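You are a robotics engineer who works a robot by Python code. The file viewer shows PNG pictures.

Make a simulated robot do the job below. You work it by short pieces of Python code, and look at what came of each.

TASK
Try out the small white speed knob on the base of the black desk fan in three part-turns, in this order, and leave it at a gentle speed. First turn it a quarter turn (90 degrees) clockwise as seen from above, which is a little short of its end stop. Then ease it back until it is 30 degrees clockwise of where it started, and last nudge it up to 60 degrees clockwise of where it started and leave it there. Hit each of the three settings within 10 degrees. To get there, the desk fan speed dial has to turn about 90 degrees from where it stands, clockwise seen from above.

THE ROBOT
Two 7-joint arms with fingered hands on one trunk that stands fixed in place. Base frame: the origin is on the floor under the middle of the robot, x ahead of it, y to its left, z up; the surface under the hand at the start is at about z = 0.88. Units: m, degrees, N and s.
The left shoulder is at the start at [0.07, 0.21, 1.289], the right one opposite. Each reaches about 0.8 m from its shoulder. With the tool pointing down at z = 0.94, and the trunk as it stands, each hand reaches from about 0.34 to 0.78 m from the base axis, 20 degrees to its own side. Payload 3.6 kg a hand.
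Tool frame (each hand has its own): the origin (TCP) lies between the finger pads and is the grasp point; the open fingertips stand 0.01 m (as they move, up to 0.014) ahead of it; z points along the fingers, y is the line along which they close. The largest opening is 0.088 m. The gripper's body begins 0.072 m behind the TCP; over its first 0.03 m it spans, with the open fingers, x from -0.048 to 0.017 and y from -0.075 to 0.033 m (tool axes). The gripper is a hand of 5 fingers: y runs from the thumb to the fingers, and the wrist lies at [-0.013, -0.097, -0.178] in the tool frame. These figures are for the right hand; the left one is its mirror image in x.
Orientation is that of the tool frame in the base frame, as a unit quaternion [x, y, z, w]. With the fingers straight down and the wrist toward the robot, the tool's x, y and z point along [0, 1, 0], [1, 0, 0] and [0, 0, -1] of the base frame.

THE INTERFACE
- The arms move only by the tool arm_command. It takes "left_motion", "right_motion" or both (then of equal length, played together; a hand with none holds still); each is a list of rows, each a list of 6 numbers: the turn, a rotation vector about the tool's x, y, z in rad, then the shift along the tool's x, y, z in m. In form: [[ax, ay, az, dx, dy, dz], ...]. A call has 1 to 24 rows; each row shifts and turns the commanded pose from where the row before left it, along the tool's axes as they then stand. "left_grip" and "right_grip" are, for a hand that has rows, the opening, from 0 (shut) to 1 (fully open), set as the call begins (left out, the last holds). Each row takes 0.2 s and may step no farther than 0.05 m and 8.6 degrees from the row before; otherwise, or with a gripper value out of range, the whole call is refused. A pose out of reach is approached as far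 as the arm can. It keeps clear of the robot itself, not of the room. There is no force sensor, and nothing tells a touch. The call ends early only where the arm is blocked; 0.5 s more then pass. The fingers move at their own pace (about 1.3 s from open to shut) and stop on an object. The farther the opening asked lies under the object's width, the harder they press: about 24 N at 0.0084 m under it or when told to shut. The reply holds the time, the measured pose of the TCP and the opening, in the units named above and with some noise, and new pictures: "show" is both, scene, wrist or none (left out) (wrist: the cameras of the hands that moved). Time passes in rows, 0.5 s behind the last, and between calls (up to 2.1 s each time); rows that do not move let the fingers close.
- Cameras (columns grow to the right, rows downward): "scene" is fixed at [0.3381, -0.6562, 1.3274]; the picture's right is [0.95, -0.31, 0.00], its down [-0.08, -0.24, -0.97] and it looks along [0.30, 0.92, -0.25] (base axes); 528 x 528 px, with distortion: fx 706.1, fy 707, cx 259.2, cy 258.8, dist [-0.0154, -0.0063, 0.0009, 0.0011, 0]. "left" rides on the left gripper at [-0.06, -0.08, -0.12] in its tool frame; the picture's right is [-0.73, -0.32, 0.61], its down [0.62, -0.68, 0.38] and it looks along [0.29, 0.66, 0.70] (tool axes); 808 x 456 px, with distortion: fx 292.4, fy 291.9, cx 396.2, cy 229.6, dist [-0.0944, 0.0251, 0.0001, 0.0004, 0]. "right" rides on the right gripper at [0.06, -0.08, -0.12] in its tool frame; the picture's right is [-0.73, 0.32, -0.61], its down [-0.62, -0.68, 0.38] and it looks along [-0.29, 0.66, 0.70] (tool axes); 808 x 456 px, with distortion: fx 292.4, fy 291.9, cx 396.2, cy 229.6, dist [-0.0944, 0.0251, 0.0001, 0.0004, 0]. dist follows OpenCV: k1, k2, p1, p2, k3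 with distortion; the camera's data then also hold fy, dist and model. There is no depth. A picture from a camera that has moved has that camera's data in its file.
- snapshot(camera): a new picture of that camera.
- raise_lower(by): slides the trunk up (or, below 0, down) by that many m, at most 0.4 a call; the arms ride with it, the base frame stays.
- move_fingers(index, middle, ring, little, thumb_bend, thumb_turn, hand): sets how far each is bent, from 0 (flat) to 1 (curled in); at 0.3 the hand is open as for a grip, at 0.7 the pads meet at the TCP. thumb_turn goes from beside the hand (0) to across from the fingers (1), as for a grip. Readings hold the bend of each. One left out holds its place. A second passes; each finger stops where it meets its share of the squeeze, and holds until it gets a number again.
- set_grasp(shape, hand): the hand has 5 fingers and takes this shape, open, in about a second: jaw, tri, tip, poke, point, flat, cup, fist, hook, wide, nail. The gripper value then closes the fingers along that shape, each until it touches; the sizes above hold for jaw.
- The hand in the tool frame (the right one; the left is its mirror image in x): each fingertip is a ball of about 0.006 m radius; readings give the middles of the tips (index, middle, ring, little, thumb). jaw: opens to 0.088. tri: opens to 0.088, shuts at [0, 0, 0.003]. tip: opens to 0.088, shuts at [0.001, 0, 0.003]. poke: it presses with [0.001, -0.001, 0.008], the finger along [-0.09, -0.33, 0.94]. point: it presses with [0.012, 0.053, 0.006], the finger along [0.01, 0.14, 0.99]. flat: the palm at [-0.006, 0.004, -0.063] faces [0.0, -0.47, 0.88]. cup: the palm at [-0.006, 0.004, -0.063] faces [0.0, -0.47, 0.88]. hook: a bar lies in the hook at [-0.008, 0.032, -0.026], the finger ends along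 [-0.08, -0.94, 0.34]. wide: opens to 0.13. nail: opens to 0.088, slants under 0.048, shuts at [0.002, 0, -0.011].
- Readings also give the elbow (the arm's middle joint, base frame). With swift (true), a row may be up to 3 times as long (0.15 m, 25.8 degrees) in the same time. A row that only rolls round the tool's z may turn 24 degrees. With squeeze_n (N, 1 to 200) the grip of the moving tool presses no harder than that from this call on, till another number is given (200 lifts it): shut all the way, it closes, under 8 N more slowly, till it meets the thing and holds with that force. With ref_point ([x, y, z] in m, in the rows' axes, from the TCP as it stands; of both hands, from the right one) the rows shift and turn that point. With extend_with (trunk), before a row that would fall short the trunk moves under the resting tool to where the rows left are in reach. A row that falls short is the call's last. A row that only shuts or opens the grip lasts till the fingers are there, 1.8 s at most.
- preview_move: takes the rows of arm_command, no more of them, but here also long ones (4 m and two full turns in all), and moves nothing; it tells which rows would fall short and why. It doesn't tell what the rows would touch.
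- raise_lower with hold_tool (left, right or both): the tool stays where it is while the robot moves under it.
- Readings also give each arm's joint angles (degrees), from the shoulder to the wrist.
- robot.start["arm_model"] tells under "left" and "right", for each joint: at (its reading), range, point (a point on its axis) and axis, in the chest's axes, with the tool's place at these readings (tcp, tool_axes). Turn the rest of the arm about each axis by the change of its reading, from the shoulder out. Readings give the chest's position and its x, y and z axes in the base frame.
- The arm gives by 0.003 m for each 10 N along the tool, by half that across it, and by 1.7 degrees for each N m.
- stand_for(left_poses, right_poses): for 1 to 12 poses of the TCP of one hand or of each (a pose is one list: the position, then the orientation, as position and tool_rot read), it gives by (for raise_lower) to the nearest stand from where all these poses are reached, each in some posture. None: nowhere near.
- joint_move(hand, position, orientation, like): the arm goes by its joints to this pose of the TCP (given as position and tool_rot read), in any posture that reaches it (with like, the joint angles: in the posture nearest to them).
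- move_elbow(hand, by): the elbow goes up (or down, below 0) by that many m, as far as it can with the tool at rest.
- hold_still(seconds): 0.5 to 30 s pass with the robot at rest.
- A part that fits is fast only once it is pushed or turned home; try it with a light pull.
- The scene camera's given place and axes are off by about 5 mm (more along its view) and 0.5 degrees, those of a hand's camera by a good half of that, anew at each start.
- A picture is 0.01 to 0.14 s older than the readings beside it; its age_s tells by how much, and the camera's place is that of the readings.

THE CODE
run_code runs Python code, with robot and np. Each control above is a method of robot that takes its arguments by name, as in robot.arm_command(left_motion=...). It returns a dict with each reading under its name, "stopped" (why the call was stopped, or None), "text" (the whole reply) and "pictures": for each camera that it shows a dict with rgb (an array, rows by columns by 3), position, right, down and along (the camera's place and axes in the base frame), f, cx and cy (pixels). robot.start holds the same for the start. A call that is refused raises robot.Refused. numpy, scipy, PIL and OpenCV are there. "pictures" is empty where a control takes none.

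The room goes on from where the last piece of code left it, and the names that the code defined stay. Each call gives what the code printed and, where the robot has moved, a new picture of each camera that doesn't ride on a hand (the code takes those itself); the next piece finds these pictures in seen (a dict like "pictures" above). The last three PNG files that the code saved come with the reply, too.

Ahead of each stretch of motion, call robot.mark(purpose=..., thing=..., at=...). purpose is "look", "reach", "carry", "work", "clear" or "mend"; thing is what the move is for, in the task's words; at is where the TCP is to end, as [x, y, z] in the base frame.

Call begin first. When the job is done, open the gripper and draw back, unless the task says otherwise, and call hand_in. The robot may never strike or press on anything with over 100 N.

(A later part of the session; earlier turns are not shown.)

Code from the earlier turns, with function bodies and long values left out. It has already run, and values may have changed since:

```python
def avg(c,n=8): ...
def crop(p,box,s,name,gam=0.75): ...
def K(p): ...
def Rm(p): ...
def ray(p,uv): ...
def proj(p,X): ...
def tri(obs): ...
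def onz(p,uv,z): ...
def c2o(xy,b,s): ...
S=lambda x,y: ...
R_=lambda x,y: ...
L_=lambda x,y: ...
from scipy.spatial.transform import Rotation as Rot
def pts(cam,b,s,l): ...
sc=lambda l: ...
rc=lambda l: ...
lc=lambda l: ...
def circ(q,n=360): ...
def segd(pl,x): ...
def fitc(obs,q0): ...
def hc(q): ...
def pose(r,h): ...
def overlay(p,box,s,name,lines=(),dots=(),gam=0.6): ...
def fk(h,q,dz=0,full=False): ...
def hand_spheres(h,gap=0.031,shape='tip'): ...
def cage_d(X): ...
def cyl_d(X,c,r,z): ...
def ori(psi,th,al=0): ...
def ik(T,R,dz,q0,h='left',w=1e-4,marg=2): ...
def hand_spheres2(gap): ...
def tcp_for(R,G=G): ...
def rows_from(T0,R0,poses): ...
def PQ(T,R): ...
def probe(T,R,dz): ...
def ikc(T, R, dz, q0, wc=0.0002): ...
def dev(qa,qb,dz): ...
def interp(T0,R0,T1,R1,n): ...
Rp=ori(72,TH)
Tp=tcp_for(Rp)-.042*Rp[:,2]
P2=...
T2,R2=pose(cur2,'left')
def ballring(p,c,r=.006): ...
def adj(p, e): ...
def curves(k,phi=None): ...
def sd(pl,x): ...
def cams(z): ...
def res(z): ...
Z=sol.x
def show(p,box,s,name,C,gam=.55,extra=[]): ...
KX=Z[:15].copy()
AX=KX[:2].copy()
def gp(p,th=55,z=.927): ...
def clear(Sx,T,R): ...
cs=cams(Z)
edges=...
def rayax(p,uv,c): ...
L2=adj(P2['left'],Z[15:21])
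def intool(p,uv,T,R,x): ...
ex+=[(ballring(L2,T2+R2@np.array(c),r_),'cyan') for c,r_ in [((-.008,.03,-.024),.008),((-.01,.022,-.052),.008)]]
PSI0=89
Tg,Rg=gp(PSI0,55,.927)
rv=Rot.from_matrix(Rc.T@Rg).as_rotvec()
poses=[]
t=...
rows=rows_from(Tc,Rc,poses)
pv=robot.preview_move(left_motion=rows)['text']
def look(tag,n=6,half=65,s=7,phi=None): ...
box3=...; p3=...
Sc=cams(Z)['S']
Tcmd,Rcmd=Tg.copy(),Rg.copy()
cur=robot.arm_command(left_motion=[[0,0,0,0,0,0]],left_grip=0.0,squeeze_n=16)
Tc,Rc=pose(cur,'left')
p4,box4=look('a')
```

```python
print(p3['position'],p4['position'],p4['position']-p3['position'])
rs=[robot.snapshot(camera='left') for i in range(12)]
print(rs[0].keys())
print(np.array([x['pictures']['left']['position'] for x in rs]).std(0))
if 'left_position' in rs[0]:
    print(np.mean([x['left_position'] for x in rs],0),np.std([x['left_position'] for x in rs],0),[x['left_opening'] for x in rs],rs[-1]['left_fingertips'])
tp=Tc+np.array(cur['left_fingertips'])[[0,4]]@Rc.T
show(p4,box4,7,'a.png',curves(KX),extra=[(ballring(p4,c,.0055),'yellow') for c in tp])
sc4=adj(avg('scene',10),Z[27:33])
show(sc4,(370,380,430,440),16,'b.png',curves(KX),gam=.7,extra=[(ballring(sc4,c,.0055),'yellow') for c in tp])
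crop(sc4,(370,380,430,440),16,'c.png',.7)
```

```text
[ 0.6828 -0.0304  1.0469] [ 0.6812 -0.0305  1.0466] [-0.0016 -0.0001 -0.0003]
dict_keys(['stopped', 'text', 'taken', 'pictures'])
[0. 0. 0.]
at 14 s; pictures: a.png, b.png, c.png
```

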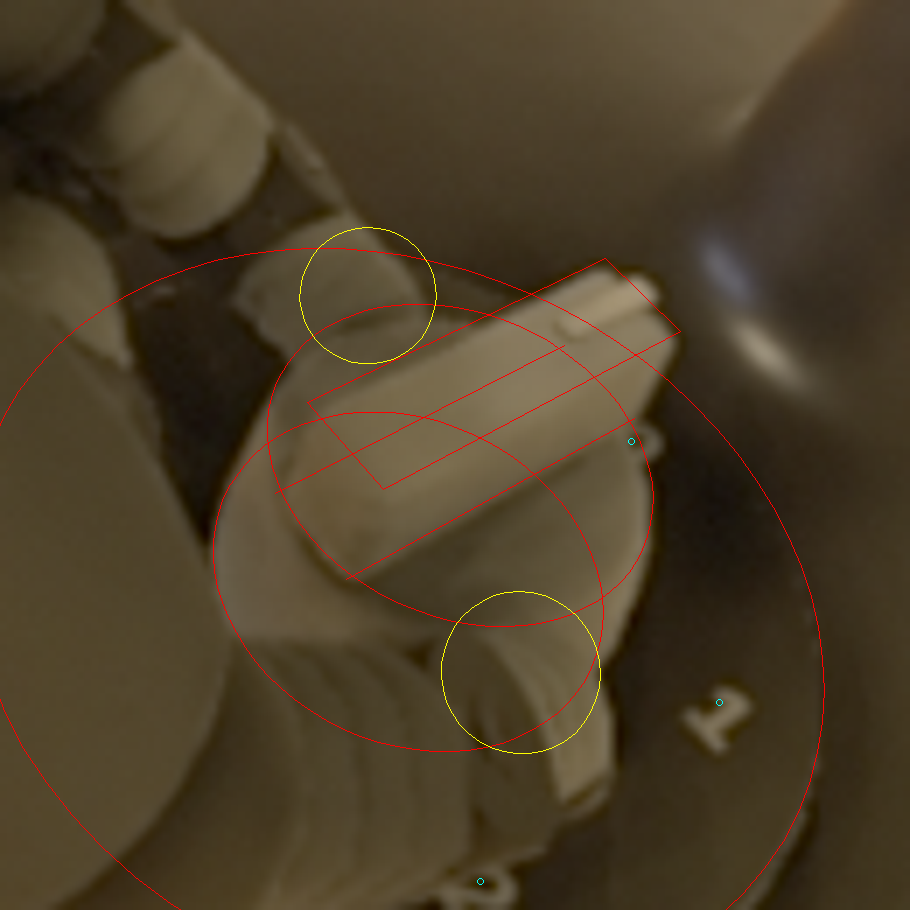

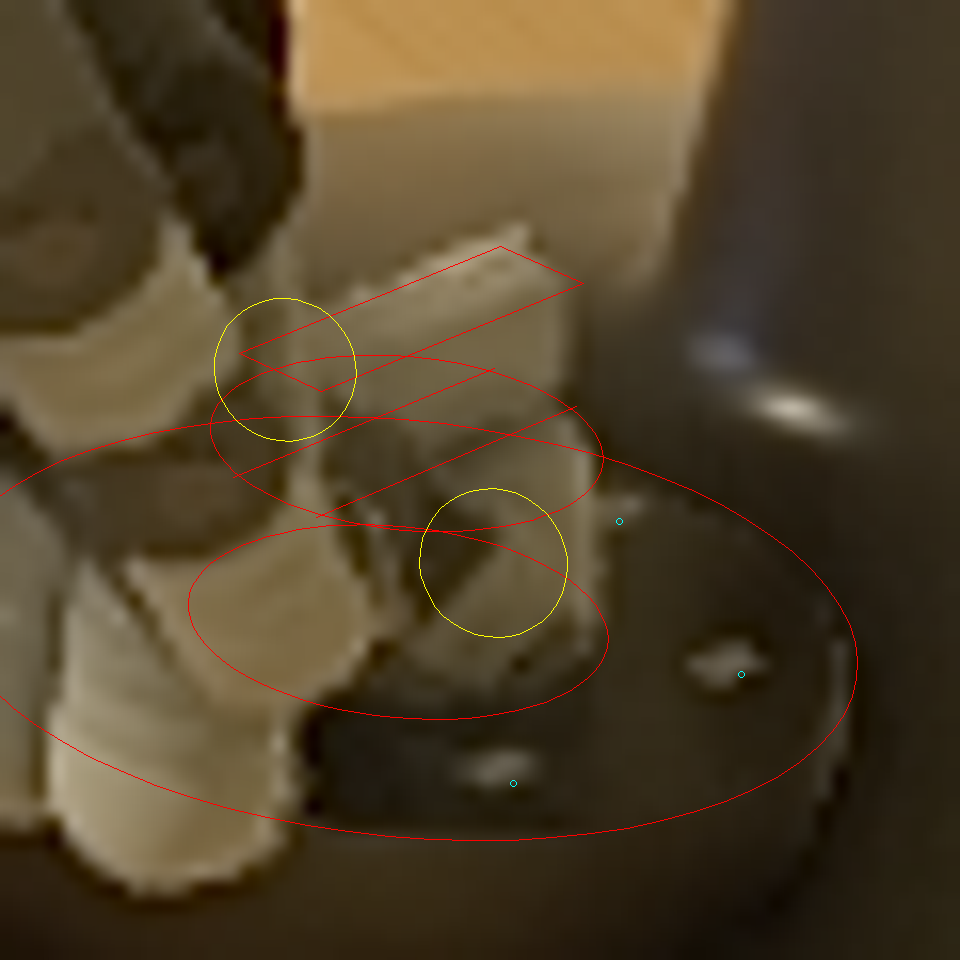

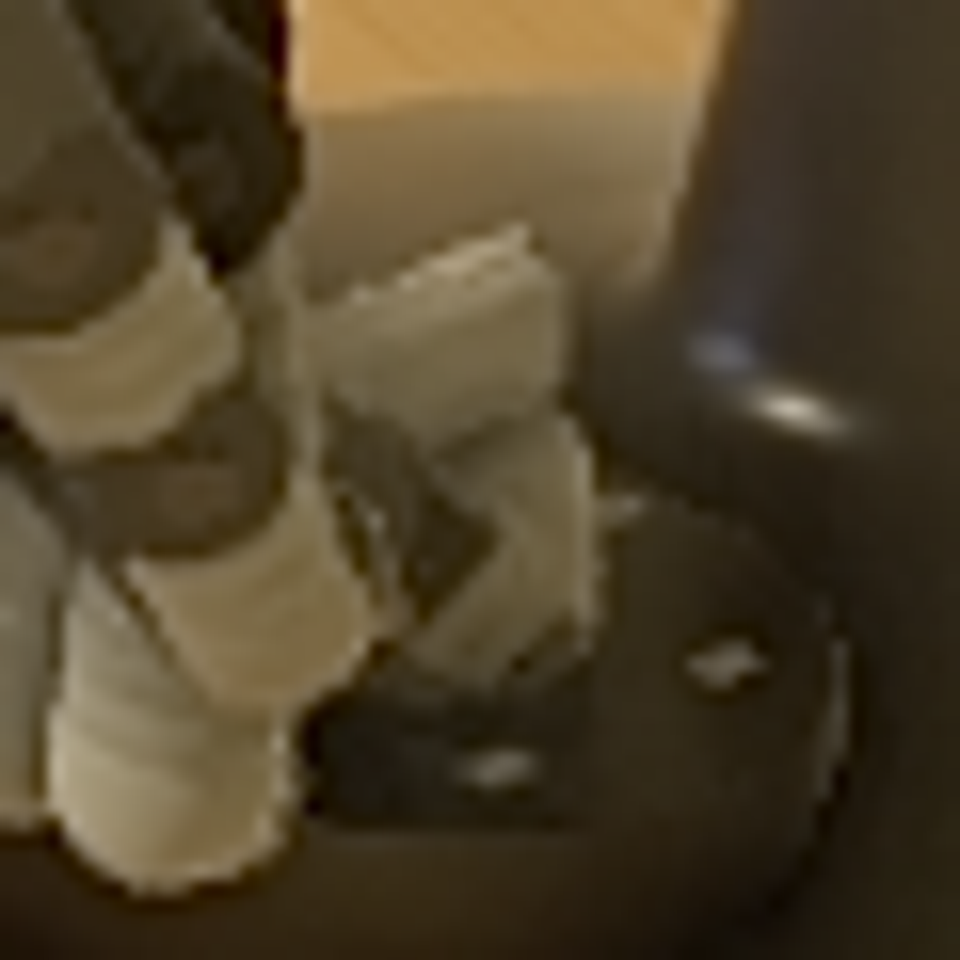

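```python
Tcmd=np.array([.7449,.0488,.928]);Rcmd=Rg.copy()
AXP=np.array([.7482,.0474,.927])
def turn_poses(T,R,deg,n):
    w=np.minimum(np.minimum(np.arange(1,n+1),np.arange(n,0,-1)),3).astype(float);a=np.cumsum(w)/w.sum()*deg
    out=[]
    for x in a:
        Q=Rot.from_euler('z',-x,degrees=True).as_matrix();out.append((AXP+Q@(T-AXP),Q@R))
    return out
def heading(R): return np.degrees(np.arctan2(R[1,1],R[0,1]))
def turn(deg,n):
    global Tcmd,Rcmd,cur,Tc,Rc
    poses=turn_poses(Tcmd,Rcmd,deg,n);rows=rows_from(Tcmd,Rcmd,poses)
    pv=robot.preview_move(left_motion=rows)['text'];print(pv.split('\n')[0])
    if 'every row' not in pv: return False
    robot.mark(purpose='work',thing='speed knob of the desk fan',at=poses[-1][0].tolist())
    cur=robot.arm_command(left_motion=rows);Tcmd,Rcmd=poses[-1];Tc,Rc=pose(cur,'left')
    print('stopped',cur['stopped'],'heading',round(heading(Rc),1),'err',(Tc-Tcmd).round(4),np.degrees(Rot.from_matrix(Rcmd.T@Rc).as_rotvec()).round(2))
    print(cur['left_opening'],cur['left_fingertips'][0],cur['left_fingertips'][4],cur['left_joint angles'],cur['left_elbow'])
    return True
if turn(90,19):
    p5,box5=look('a',phi=np.radians(19.5-90));print(box5)
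    crop(avg('scene',6),(340,360,460,480),8,'s2.png',.7)
```

```text
every row is in reach
stopped None heading -1.3 err [-0.0002  0.0029  0.0026] [ 0.38 -0.27 -0.01]
0.0236 [-0.0004, 0.0168, 0.003] [0.001, -0.0198, 0.0023] [89.5, 6.8, -147.8, 26.7, 39.5, 36.8, 154.7] [0.3777, 0.2291, 1.1173]
(np.int64(344), np.int64(222), np.int64(474), np.int64(352))
at 20 s; pictures: scene, a.png, ao.png, s2.png
```

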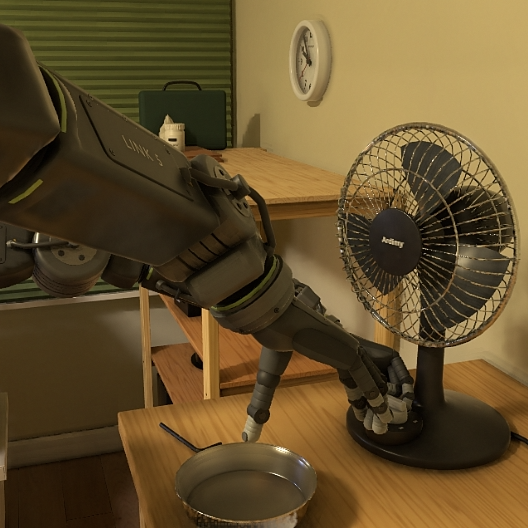

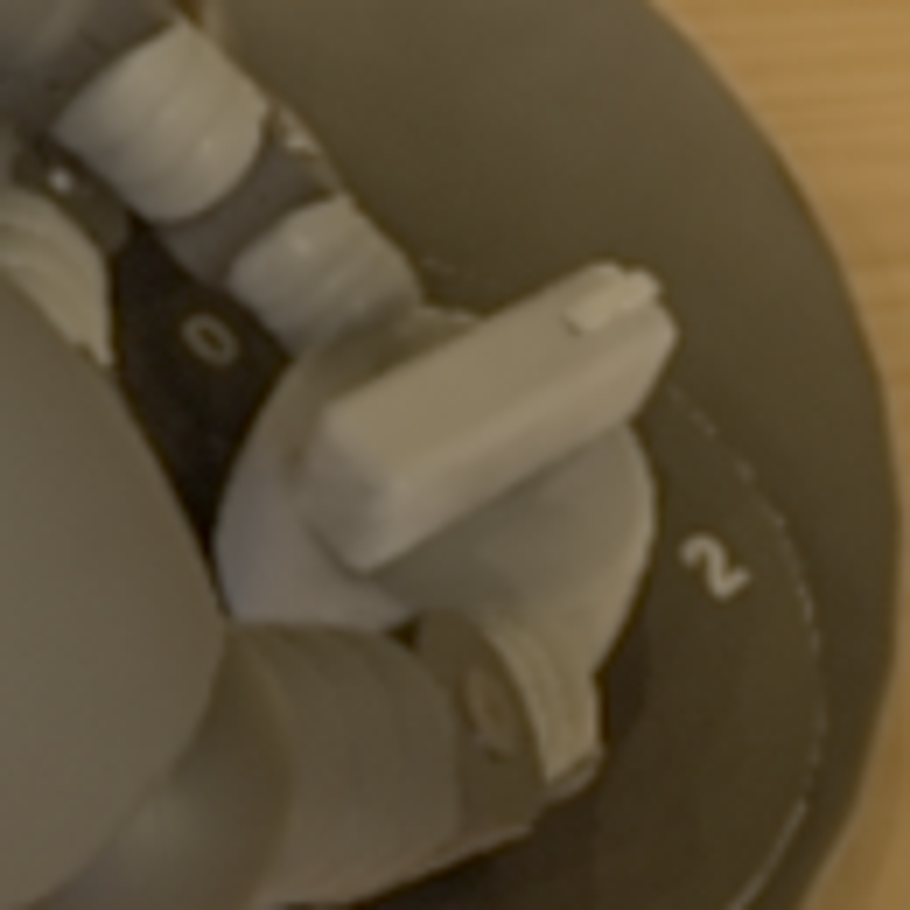

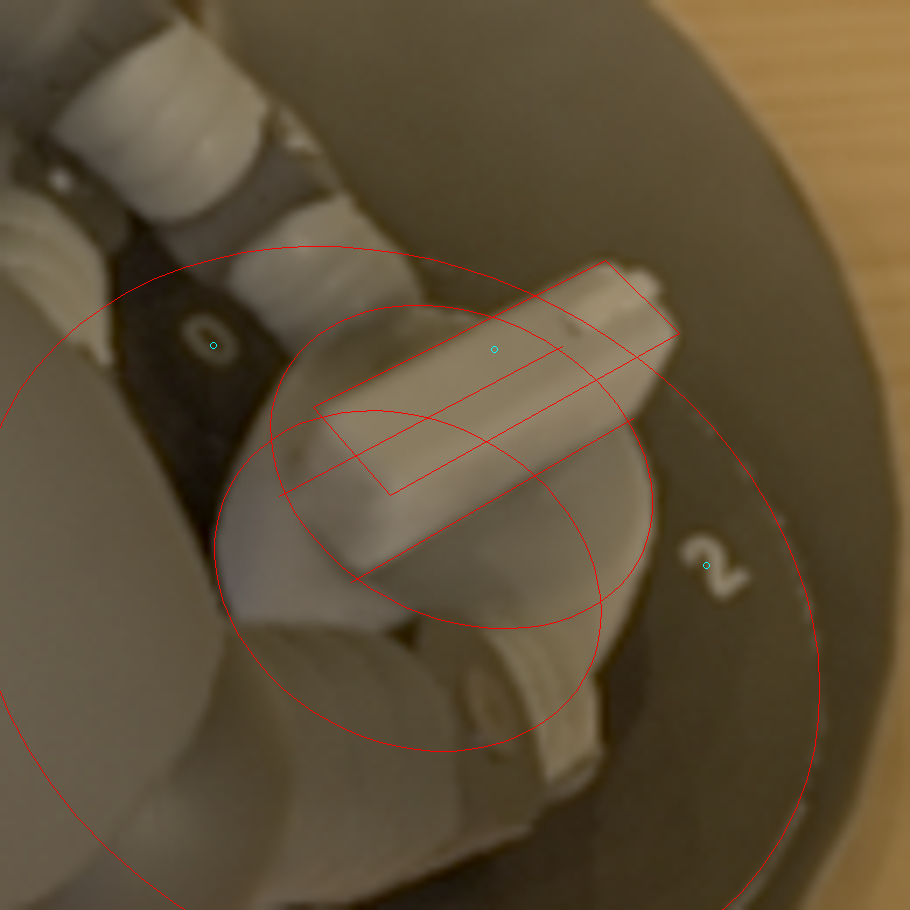

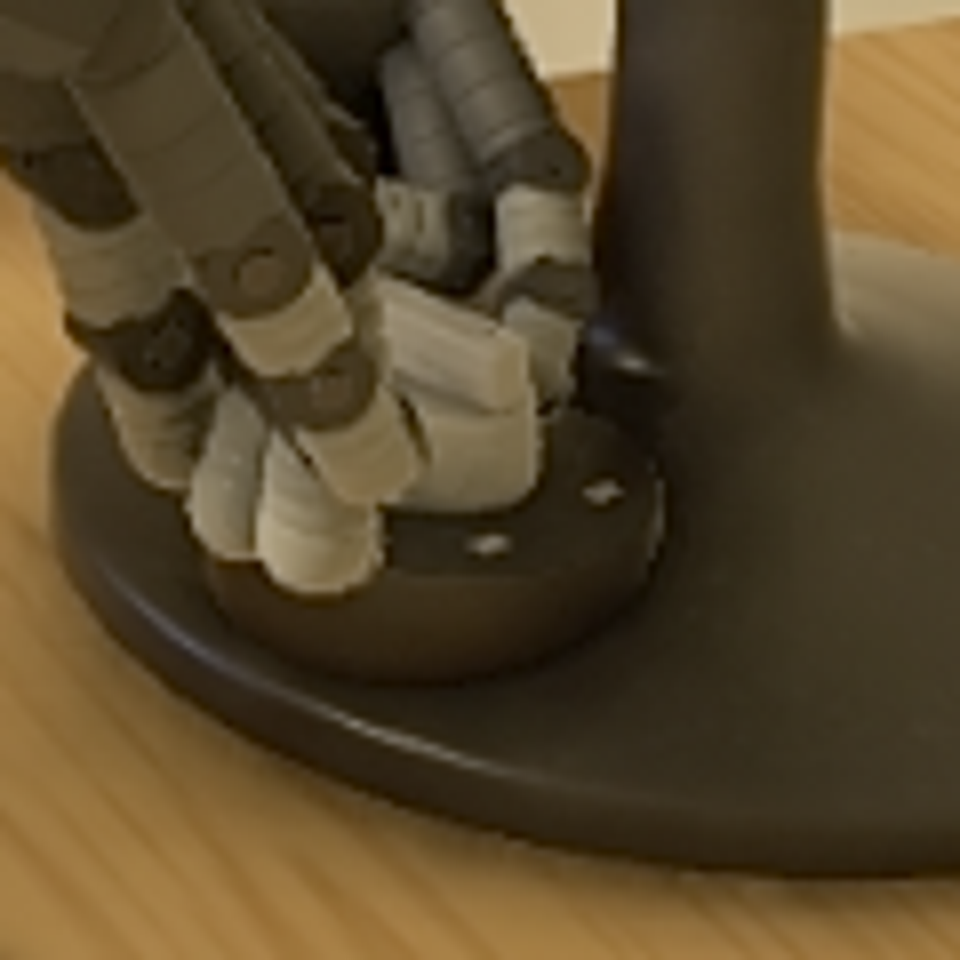

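```python
if turn(-60,15):
    p6,box6=look('a',phi=np.radians(19.5-30));print(box6)
    crop(avg('scene',6),(340,360,460,480),8,'s2.png',.7)
```

```text
every row is in reach
stopped None heading 58.4 err [-0.0024  0.0003  0.0015] [0.45 0.08 0.41]
0.0229 [-0.0004, 0.0168, 0.003] [-0.0005, -0.018, 0.0022] [79.1, 14.9, -95.1, 67.4, 18.0, -62.5, 156.0] [0.3658, 0.2599, 1.085]
(np.int64(344), np.int64(219), np.int64(474), np.int64(349))
at 28 s; pictures: scene, a.png, ao.png, s2.png
```

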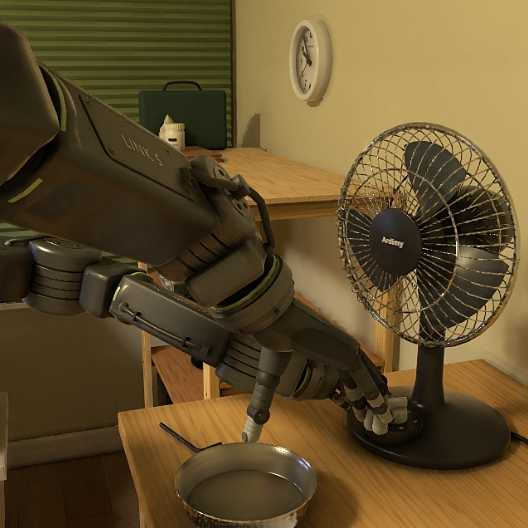

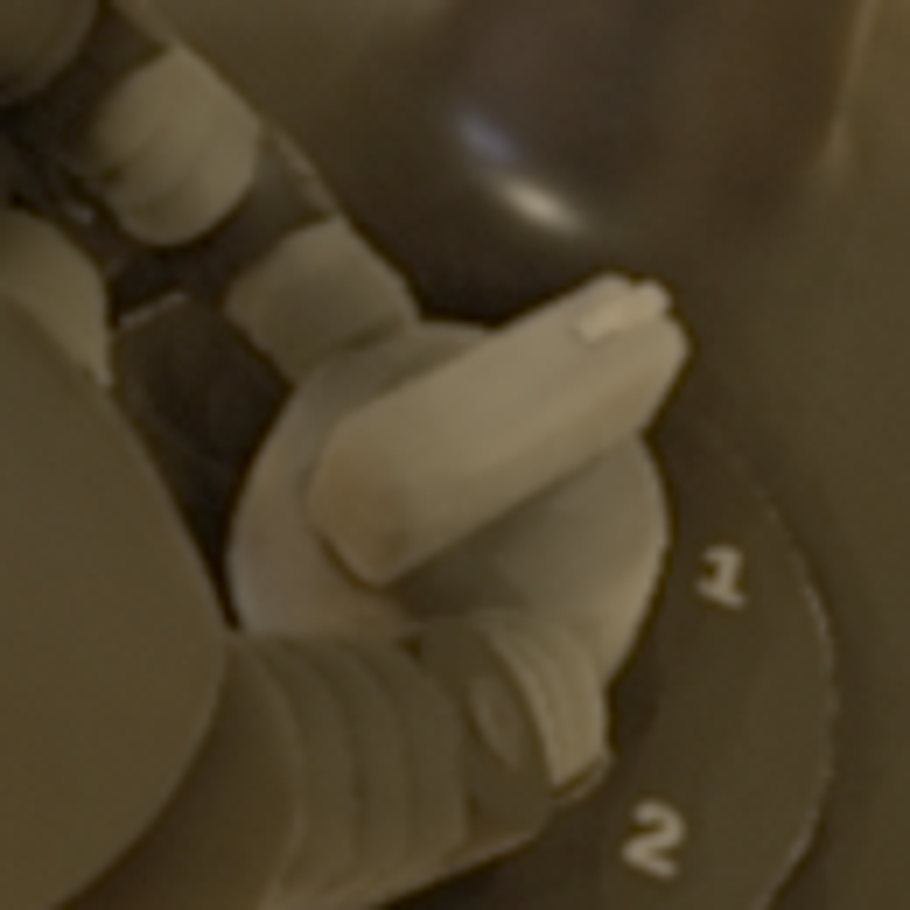

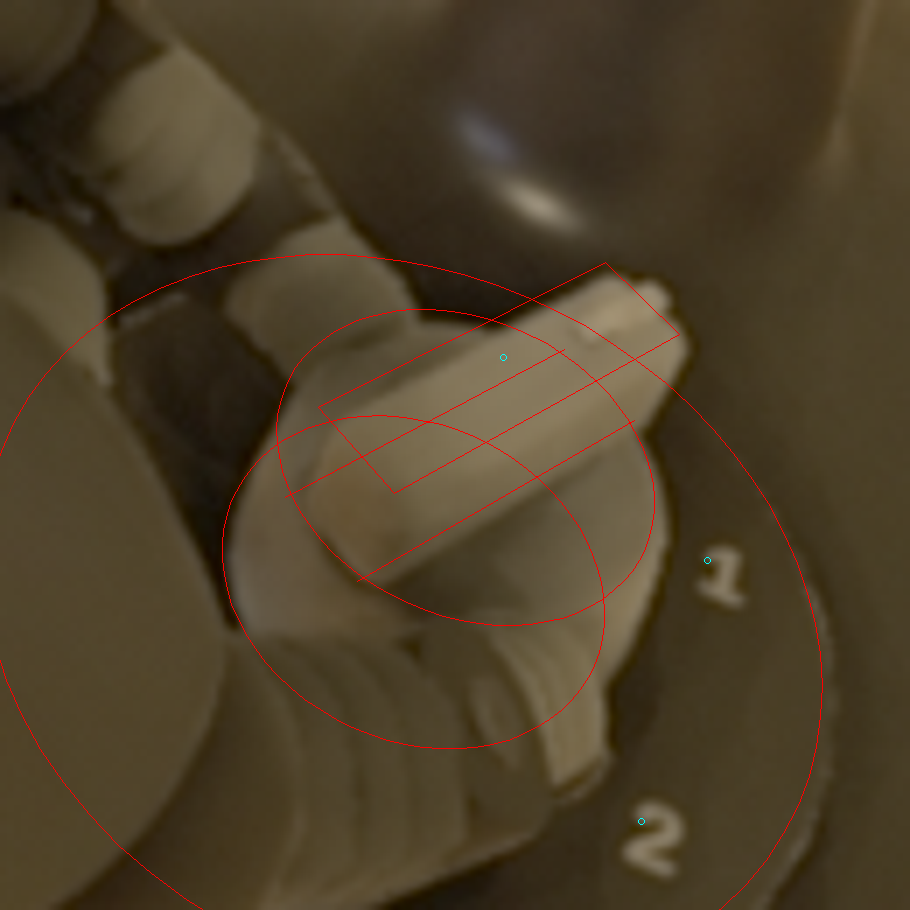

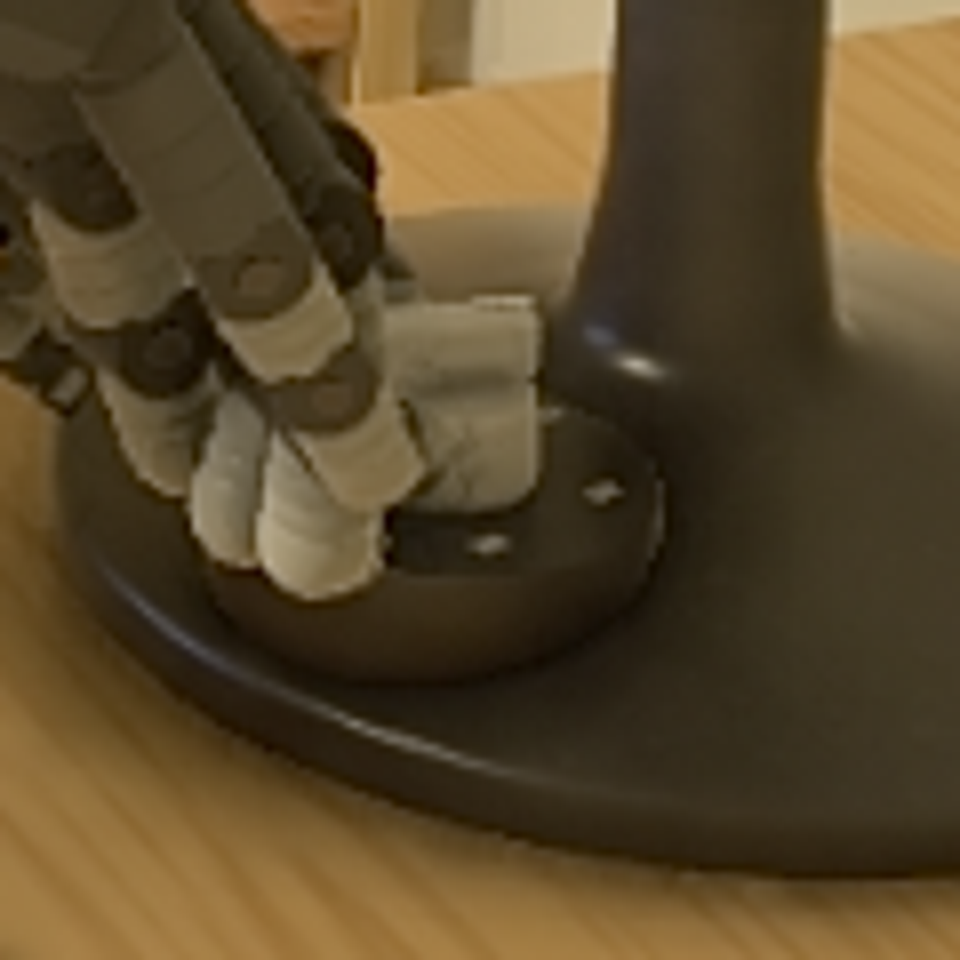

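```python
def bar_angle(p,box,s,a,b,z):
    A=onz(p,c2o(a,box[:2],s),z);B=onz(p,c2o(b,box[:2],s),z);return np.degrees(np.arctan2(B[1]-A[1],B[0]-A[0]))
print('start',bar_angle(p3,box3,7,(340,405),(590,277),KX[4]),'first',bar_angle(p5,box5,7,(335,405),(590,270),KX[4]),'second',bar_angle(p6,box6,7,(350,410),(595,280),KX[4]))
if turn(30,9):
    p7,box7=look('a',phi=np.radians(19.5-60));print(box7)
    crop(avg('scene',6),(340,360,460,480),8,'s2.png',.7)
```

```text
start 20.317288085861588 first -69.63112114537927 second -9.75375835534378
every row is in reach
stopped None heading 29.0 err [-0.0007  0.0017  0.0029] [ 0.06 -0.28 -0.08]
0.0229 [-0.0004, 0.0168, 0.003] [0.0017, -0.0184, 0.0019] [82.4, 24.2, -100.0, 66.4, 31.0, -25.9, 133.9] [0.3601, 0.3114, 1.0983]
(np.int64(345), np.int64(219), np.int64(475), np.int64(349))
at 34 s; pictures: scene, a.png, ao.png, s2.png
```

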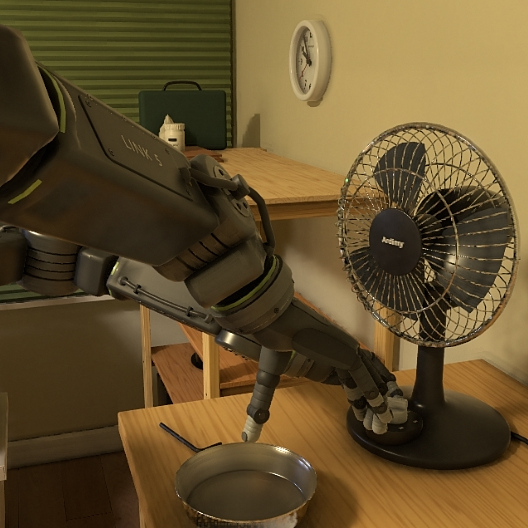

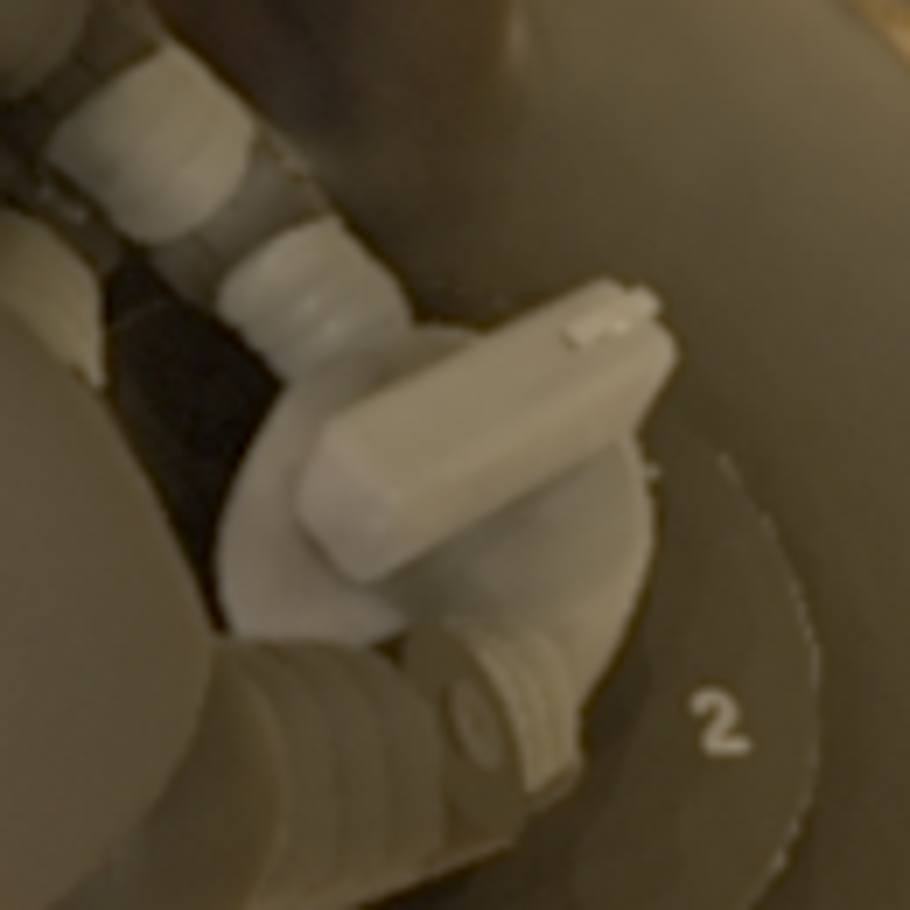

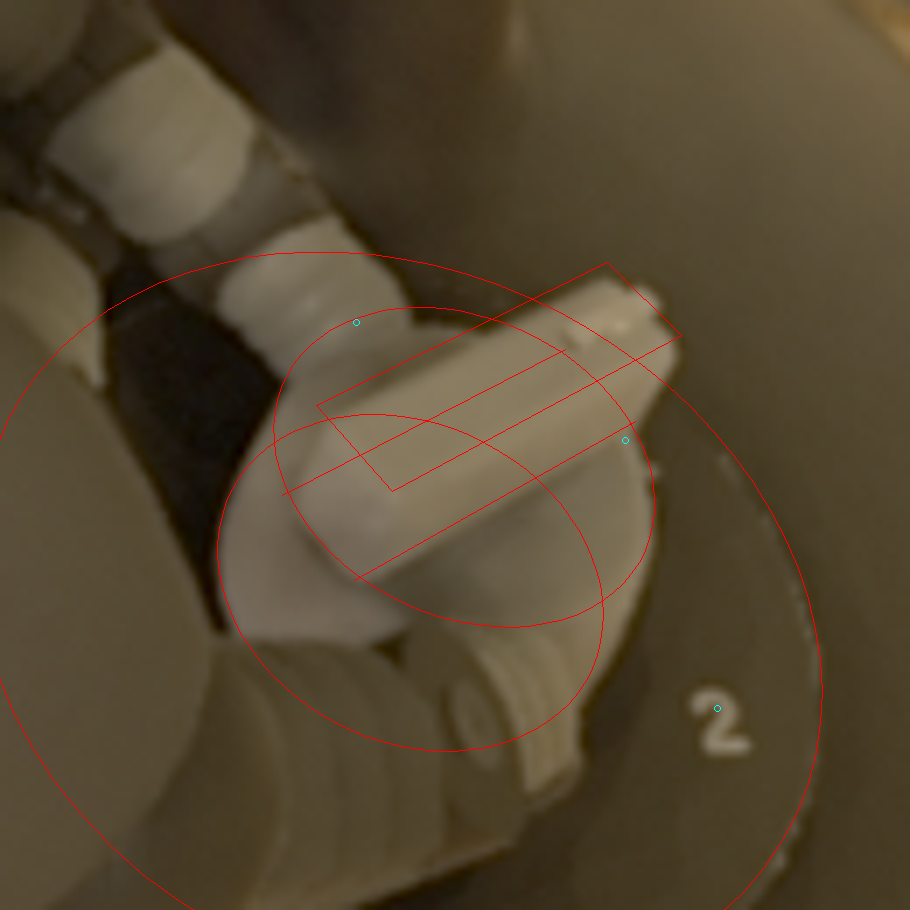

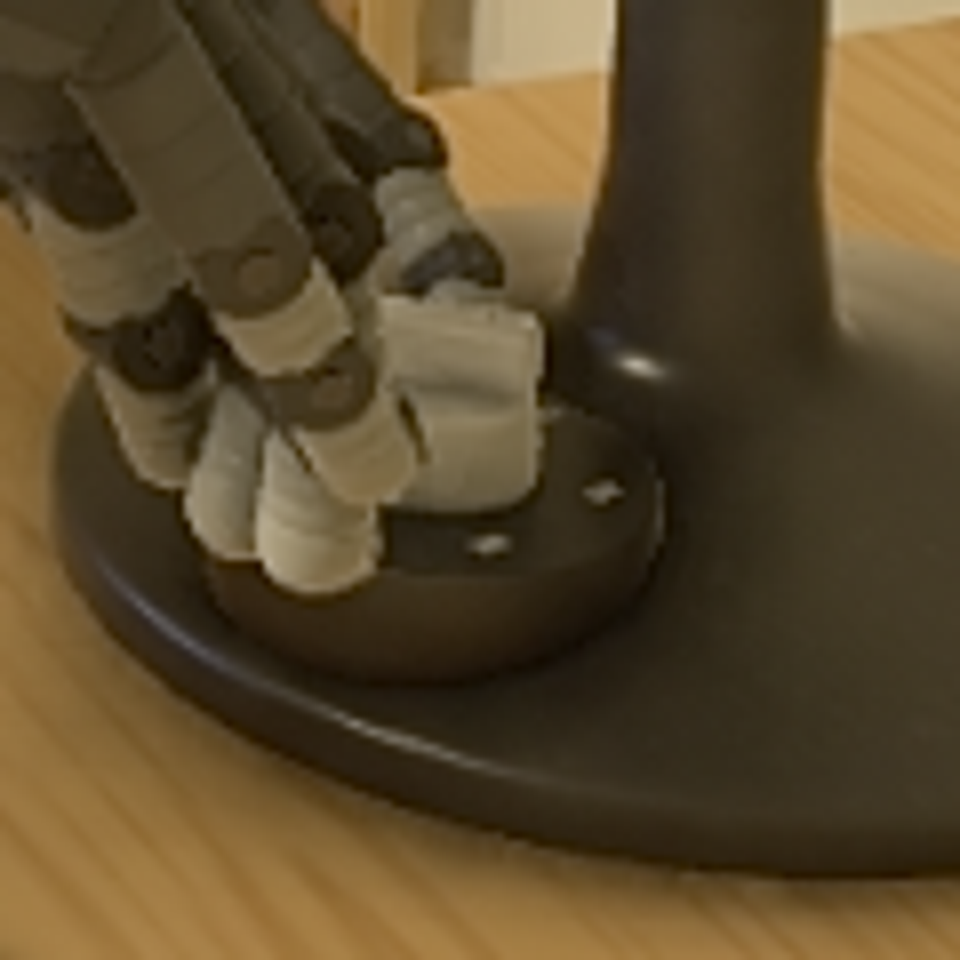

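```python
print('third',bar_angle(p7,box7,7,(338,412),(590,287),KX[4]))
T0=Tcmd.copy();R0=Rcmd.copy()
A=T0-.028*R0[:,2];B=np.array([.685,.098,.968]);E=np.array([.60,.14,1.02])
out1=[(T0,R0)]+[((1-s)**2*T0+2*s*(1-s)*A+s*s*B,R0) for s in (.15,.35,.58,.8,1.)]
out2=[(B+(E-B)*s,R0) for s in (.2,.45,.7,.9,1.)]
Sb=hand_spheres2(.044)
for T,R in out1+out2:
    X=T+Sb[:,:3]@R.T
    print({k:round(float(v),3) for k,v in clear(Sb,T,R).items() if k in('cage','stem','tin')},'knob',round(float((cyl_d(X,AX,.016,.942)-Sb[:,3]).min()),4))
pv=robot.preview_move(left_motion=rows_from(T0,R0,out1+out2))['text'];print(pv)
```

```text
third -40.5862541407604
{'cage': 0.037, 'stem': 0.007, 'tin': 0.083} knob 0.0031
{'cage': 0.034, 'stem': 0.011, 'tin': 0.09} knob 0.0058
{'cage': 0.032, 'stem': 0.019, 'tin': 0.098} knob 0.0086
{'cage': 0.033, 'stem': 0.035, 'tin': 0.105} knob 0.0177
{'cage': 0.038, 'stem': 0.054, 'tin': 0.1} knob 0.0343
{'cage': 0.044, 'stem': 0.076, 'tin': 0.095} knob 0.0544
{'cage': 0.047, 'stem': 0.095, 'tin': 0.095} knob 0.0739
{'cage': 0.057, 'stem': 0.118, 'tin': 0.098} knob 0.0993
{'cage': 0.07, 'stem': 0.142, 'tin': 0.106} knob 0.1253
{'cage': 0.083, 'stem': 0.161, 'tin': 0.114} knob 0.1463
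{'cage': 0.09, 'stem': 0.171, 'tin': 0.119} knob 0.1568
every row is in reach
left fingertips at the last pose, as now bent (base frame): [[0.616, 0.146, 1.02], [0.577, 0.177, 1.044], [0.57, 0.188, 1.036], [0.564, 0.195, 1.03], [0.585, 0.13, 1.02]]
at 37 s; pictures: scene
```

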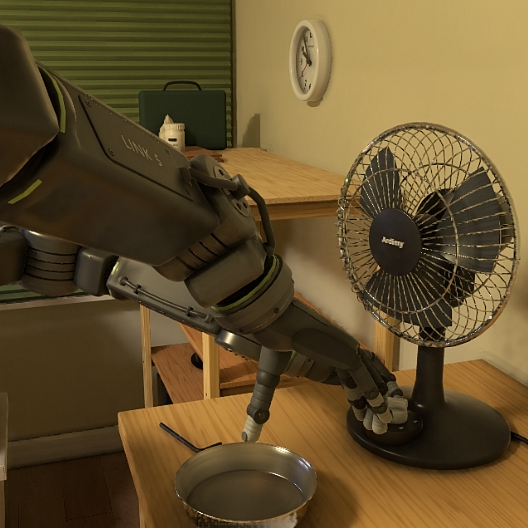

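```python
robot.mark(purpose='clear',thing='speed knob of the desk fan',at=E.tolist())
rows=rows_from(T0,R0,out1);rows[0]=[0,0,0,0,0,0]
cur=robot.arm_command(left_motion=[[0,0,0,0,0,0]]+rows,left_grip=0.5);print(cur['stopped'],cur['left_position'],cur['left_opening'])
p8=adj(avg('left',6),Z[15:21])
if not cur['stopped']:
    cur=robot.arm_command(left_motion=rows_from(B,R0,out2),left_grip=1.0);print(cur['stopped'],cur['left_position'],cur['left_opening'])
u=proj(p8,[*AX,.93])[0].astype(int);box8=(u[0]-55,u[1]-55,u[0]+55,u[1]+55)
show(p8,box8,8,'a.png',curves(KX,np.radians(20-60)))
p9,box9=look('b',half=40,s=11,phi=np.radians(20-60))
pr9=adj(avg('right',6),Z[21:27]);show(pr9,(195,15,275,95),11,'c.png',curves(KX,np.radians(20-60)),gam=.7)
```

```text
None [0.6853, 0.0979, 0.9707] 0.0435
None [0.5991, 0.1405, 1.0211] 0.0817
at 45 s; pictures: scene, b.png, bo.png, c.png
```

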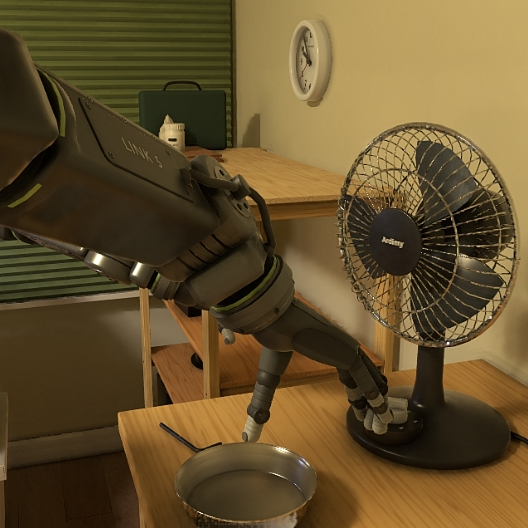

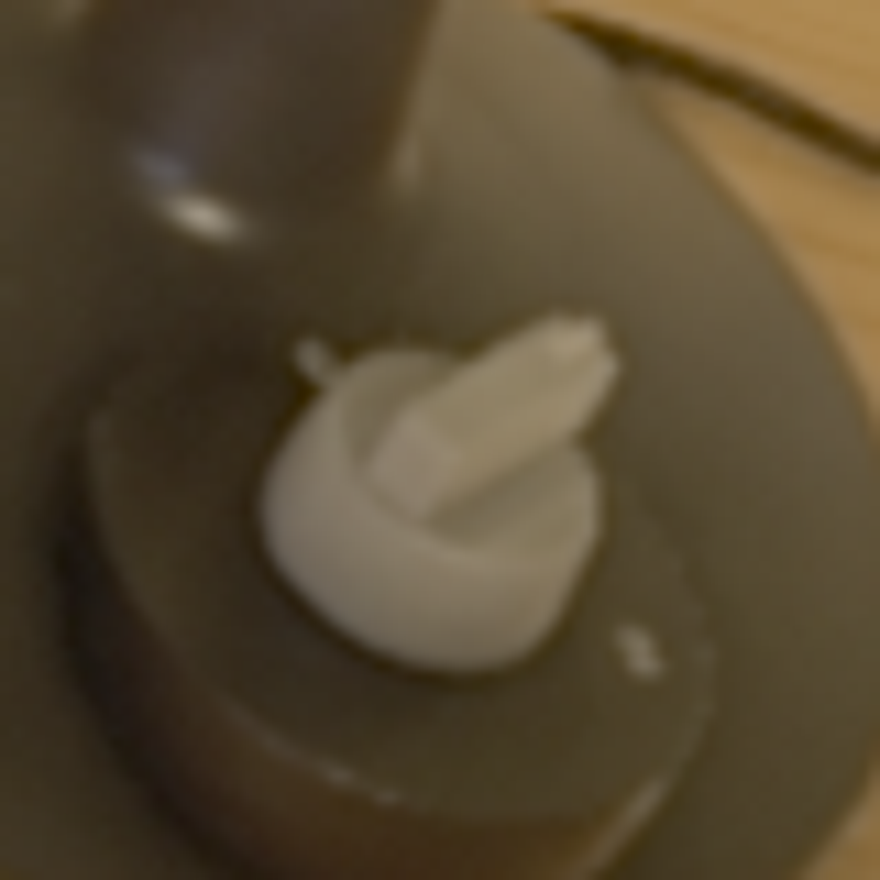

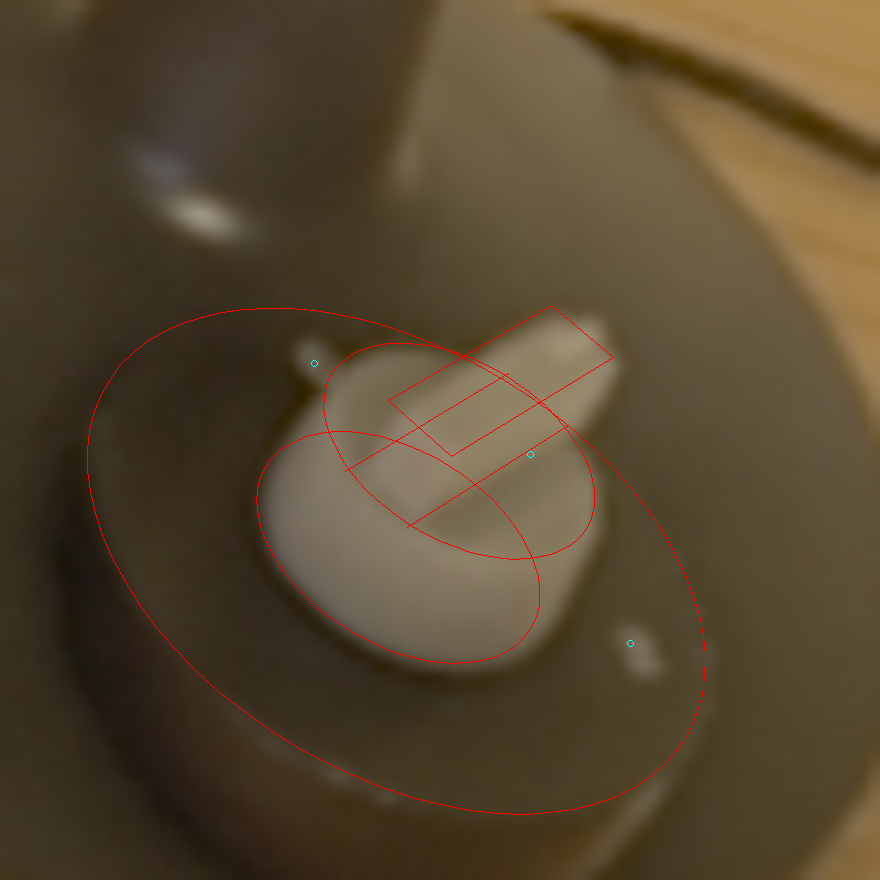

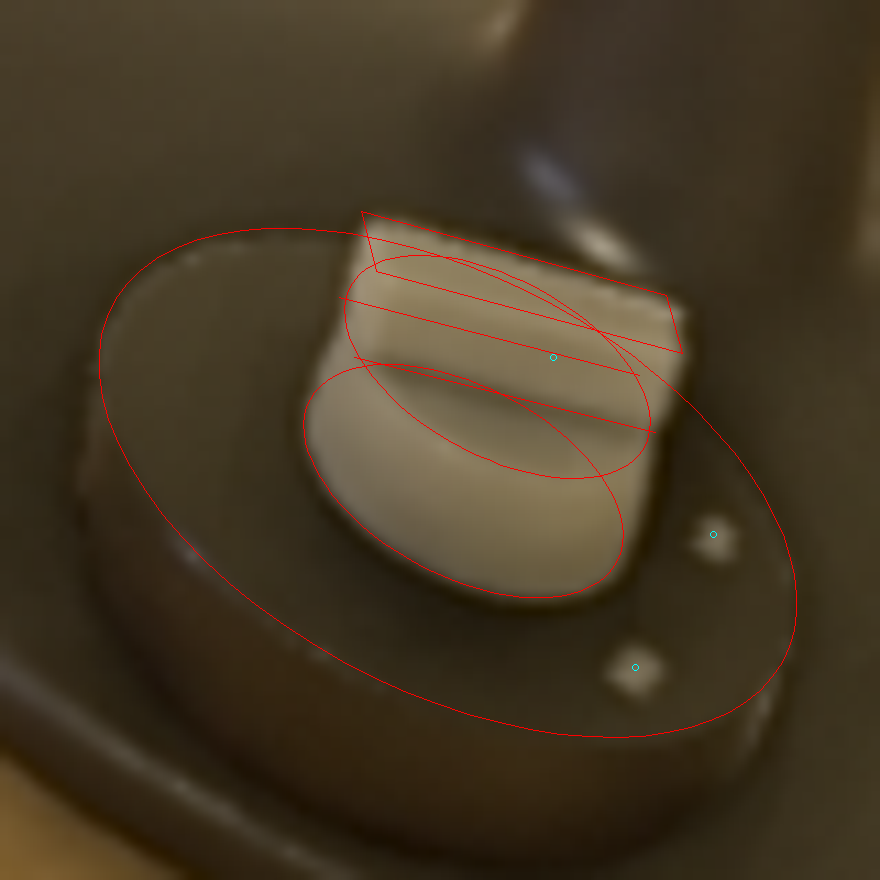

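Request:
hand_in()

```text
Handed in.
```

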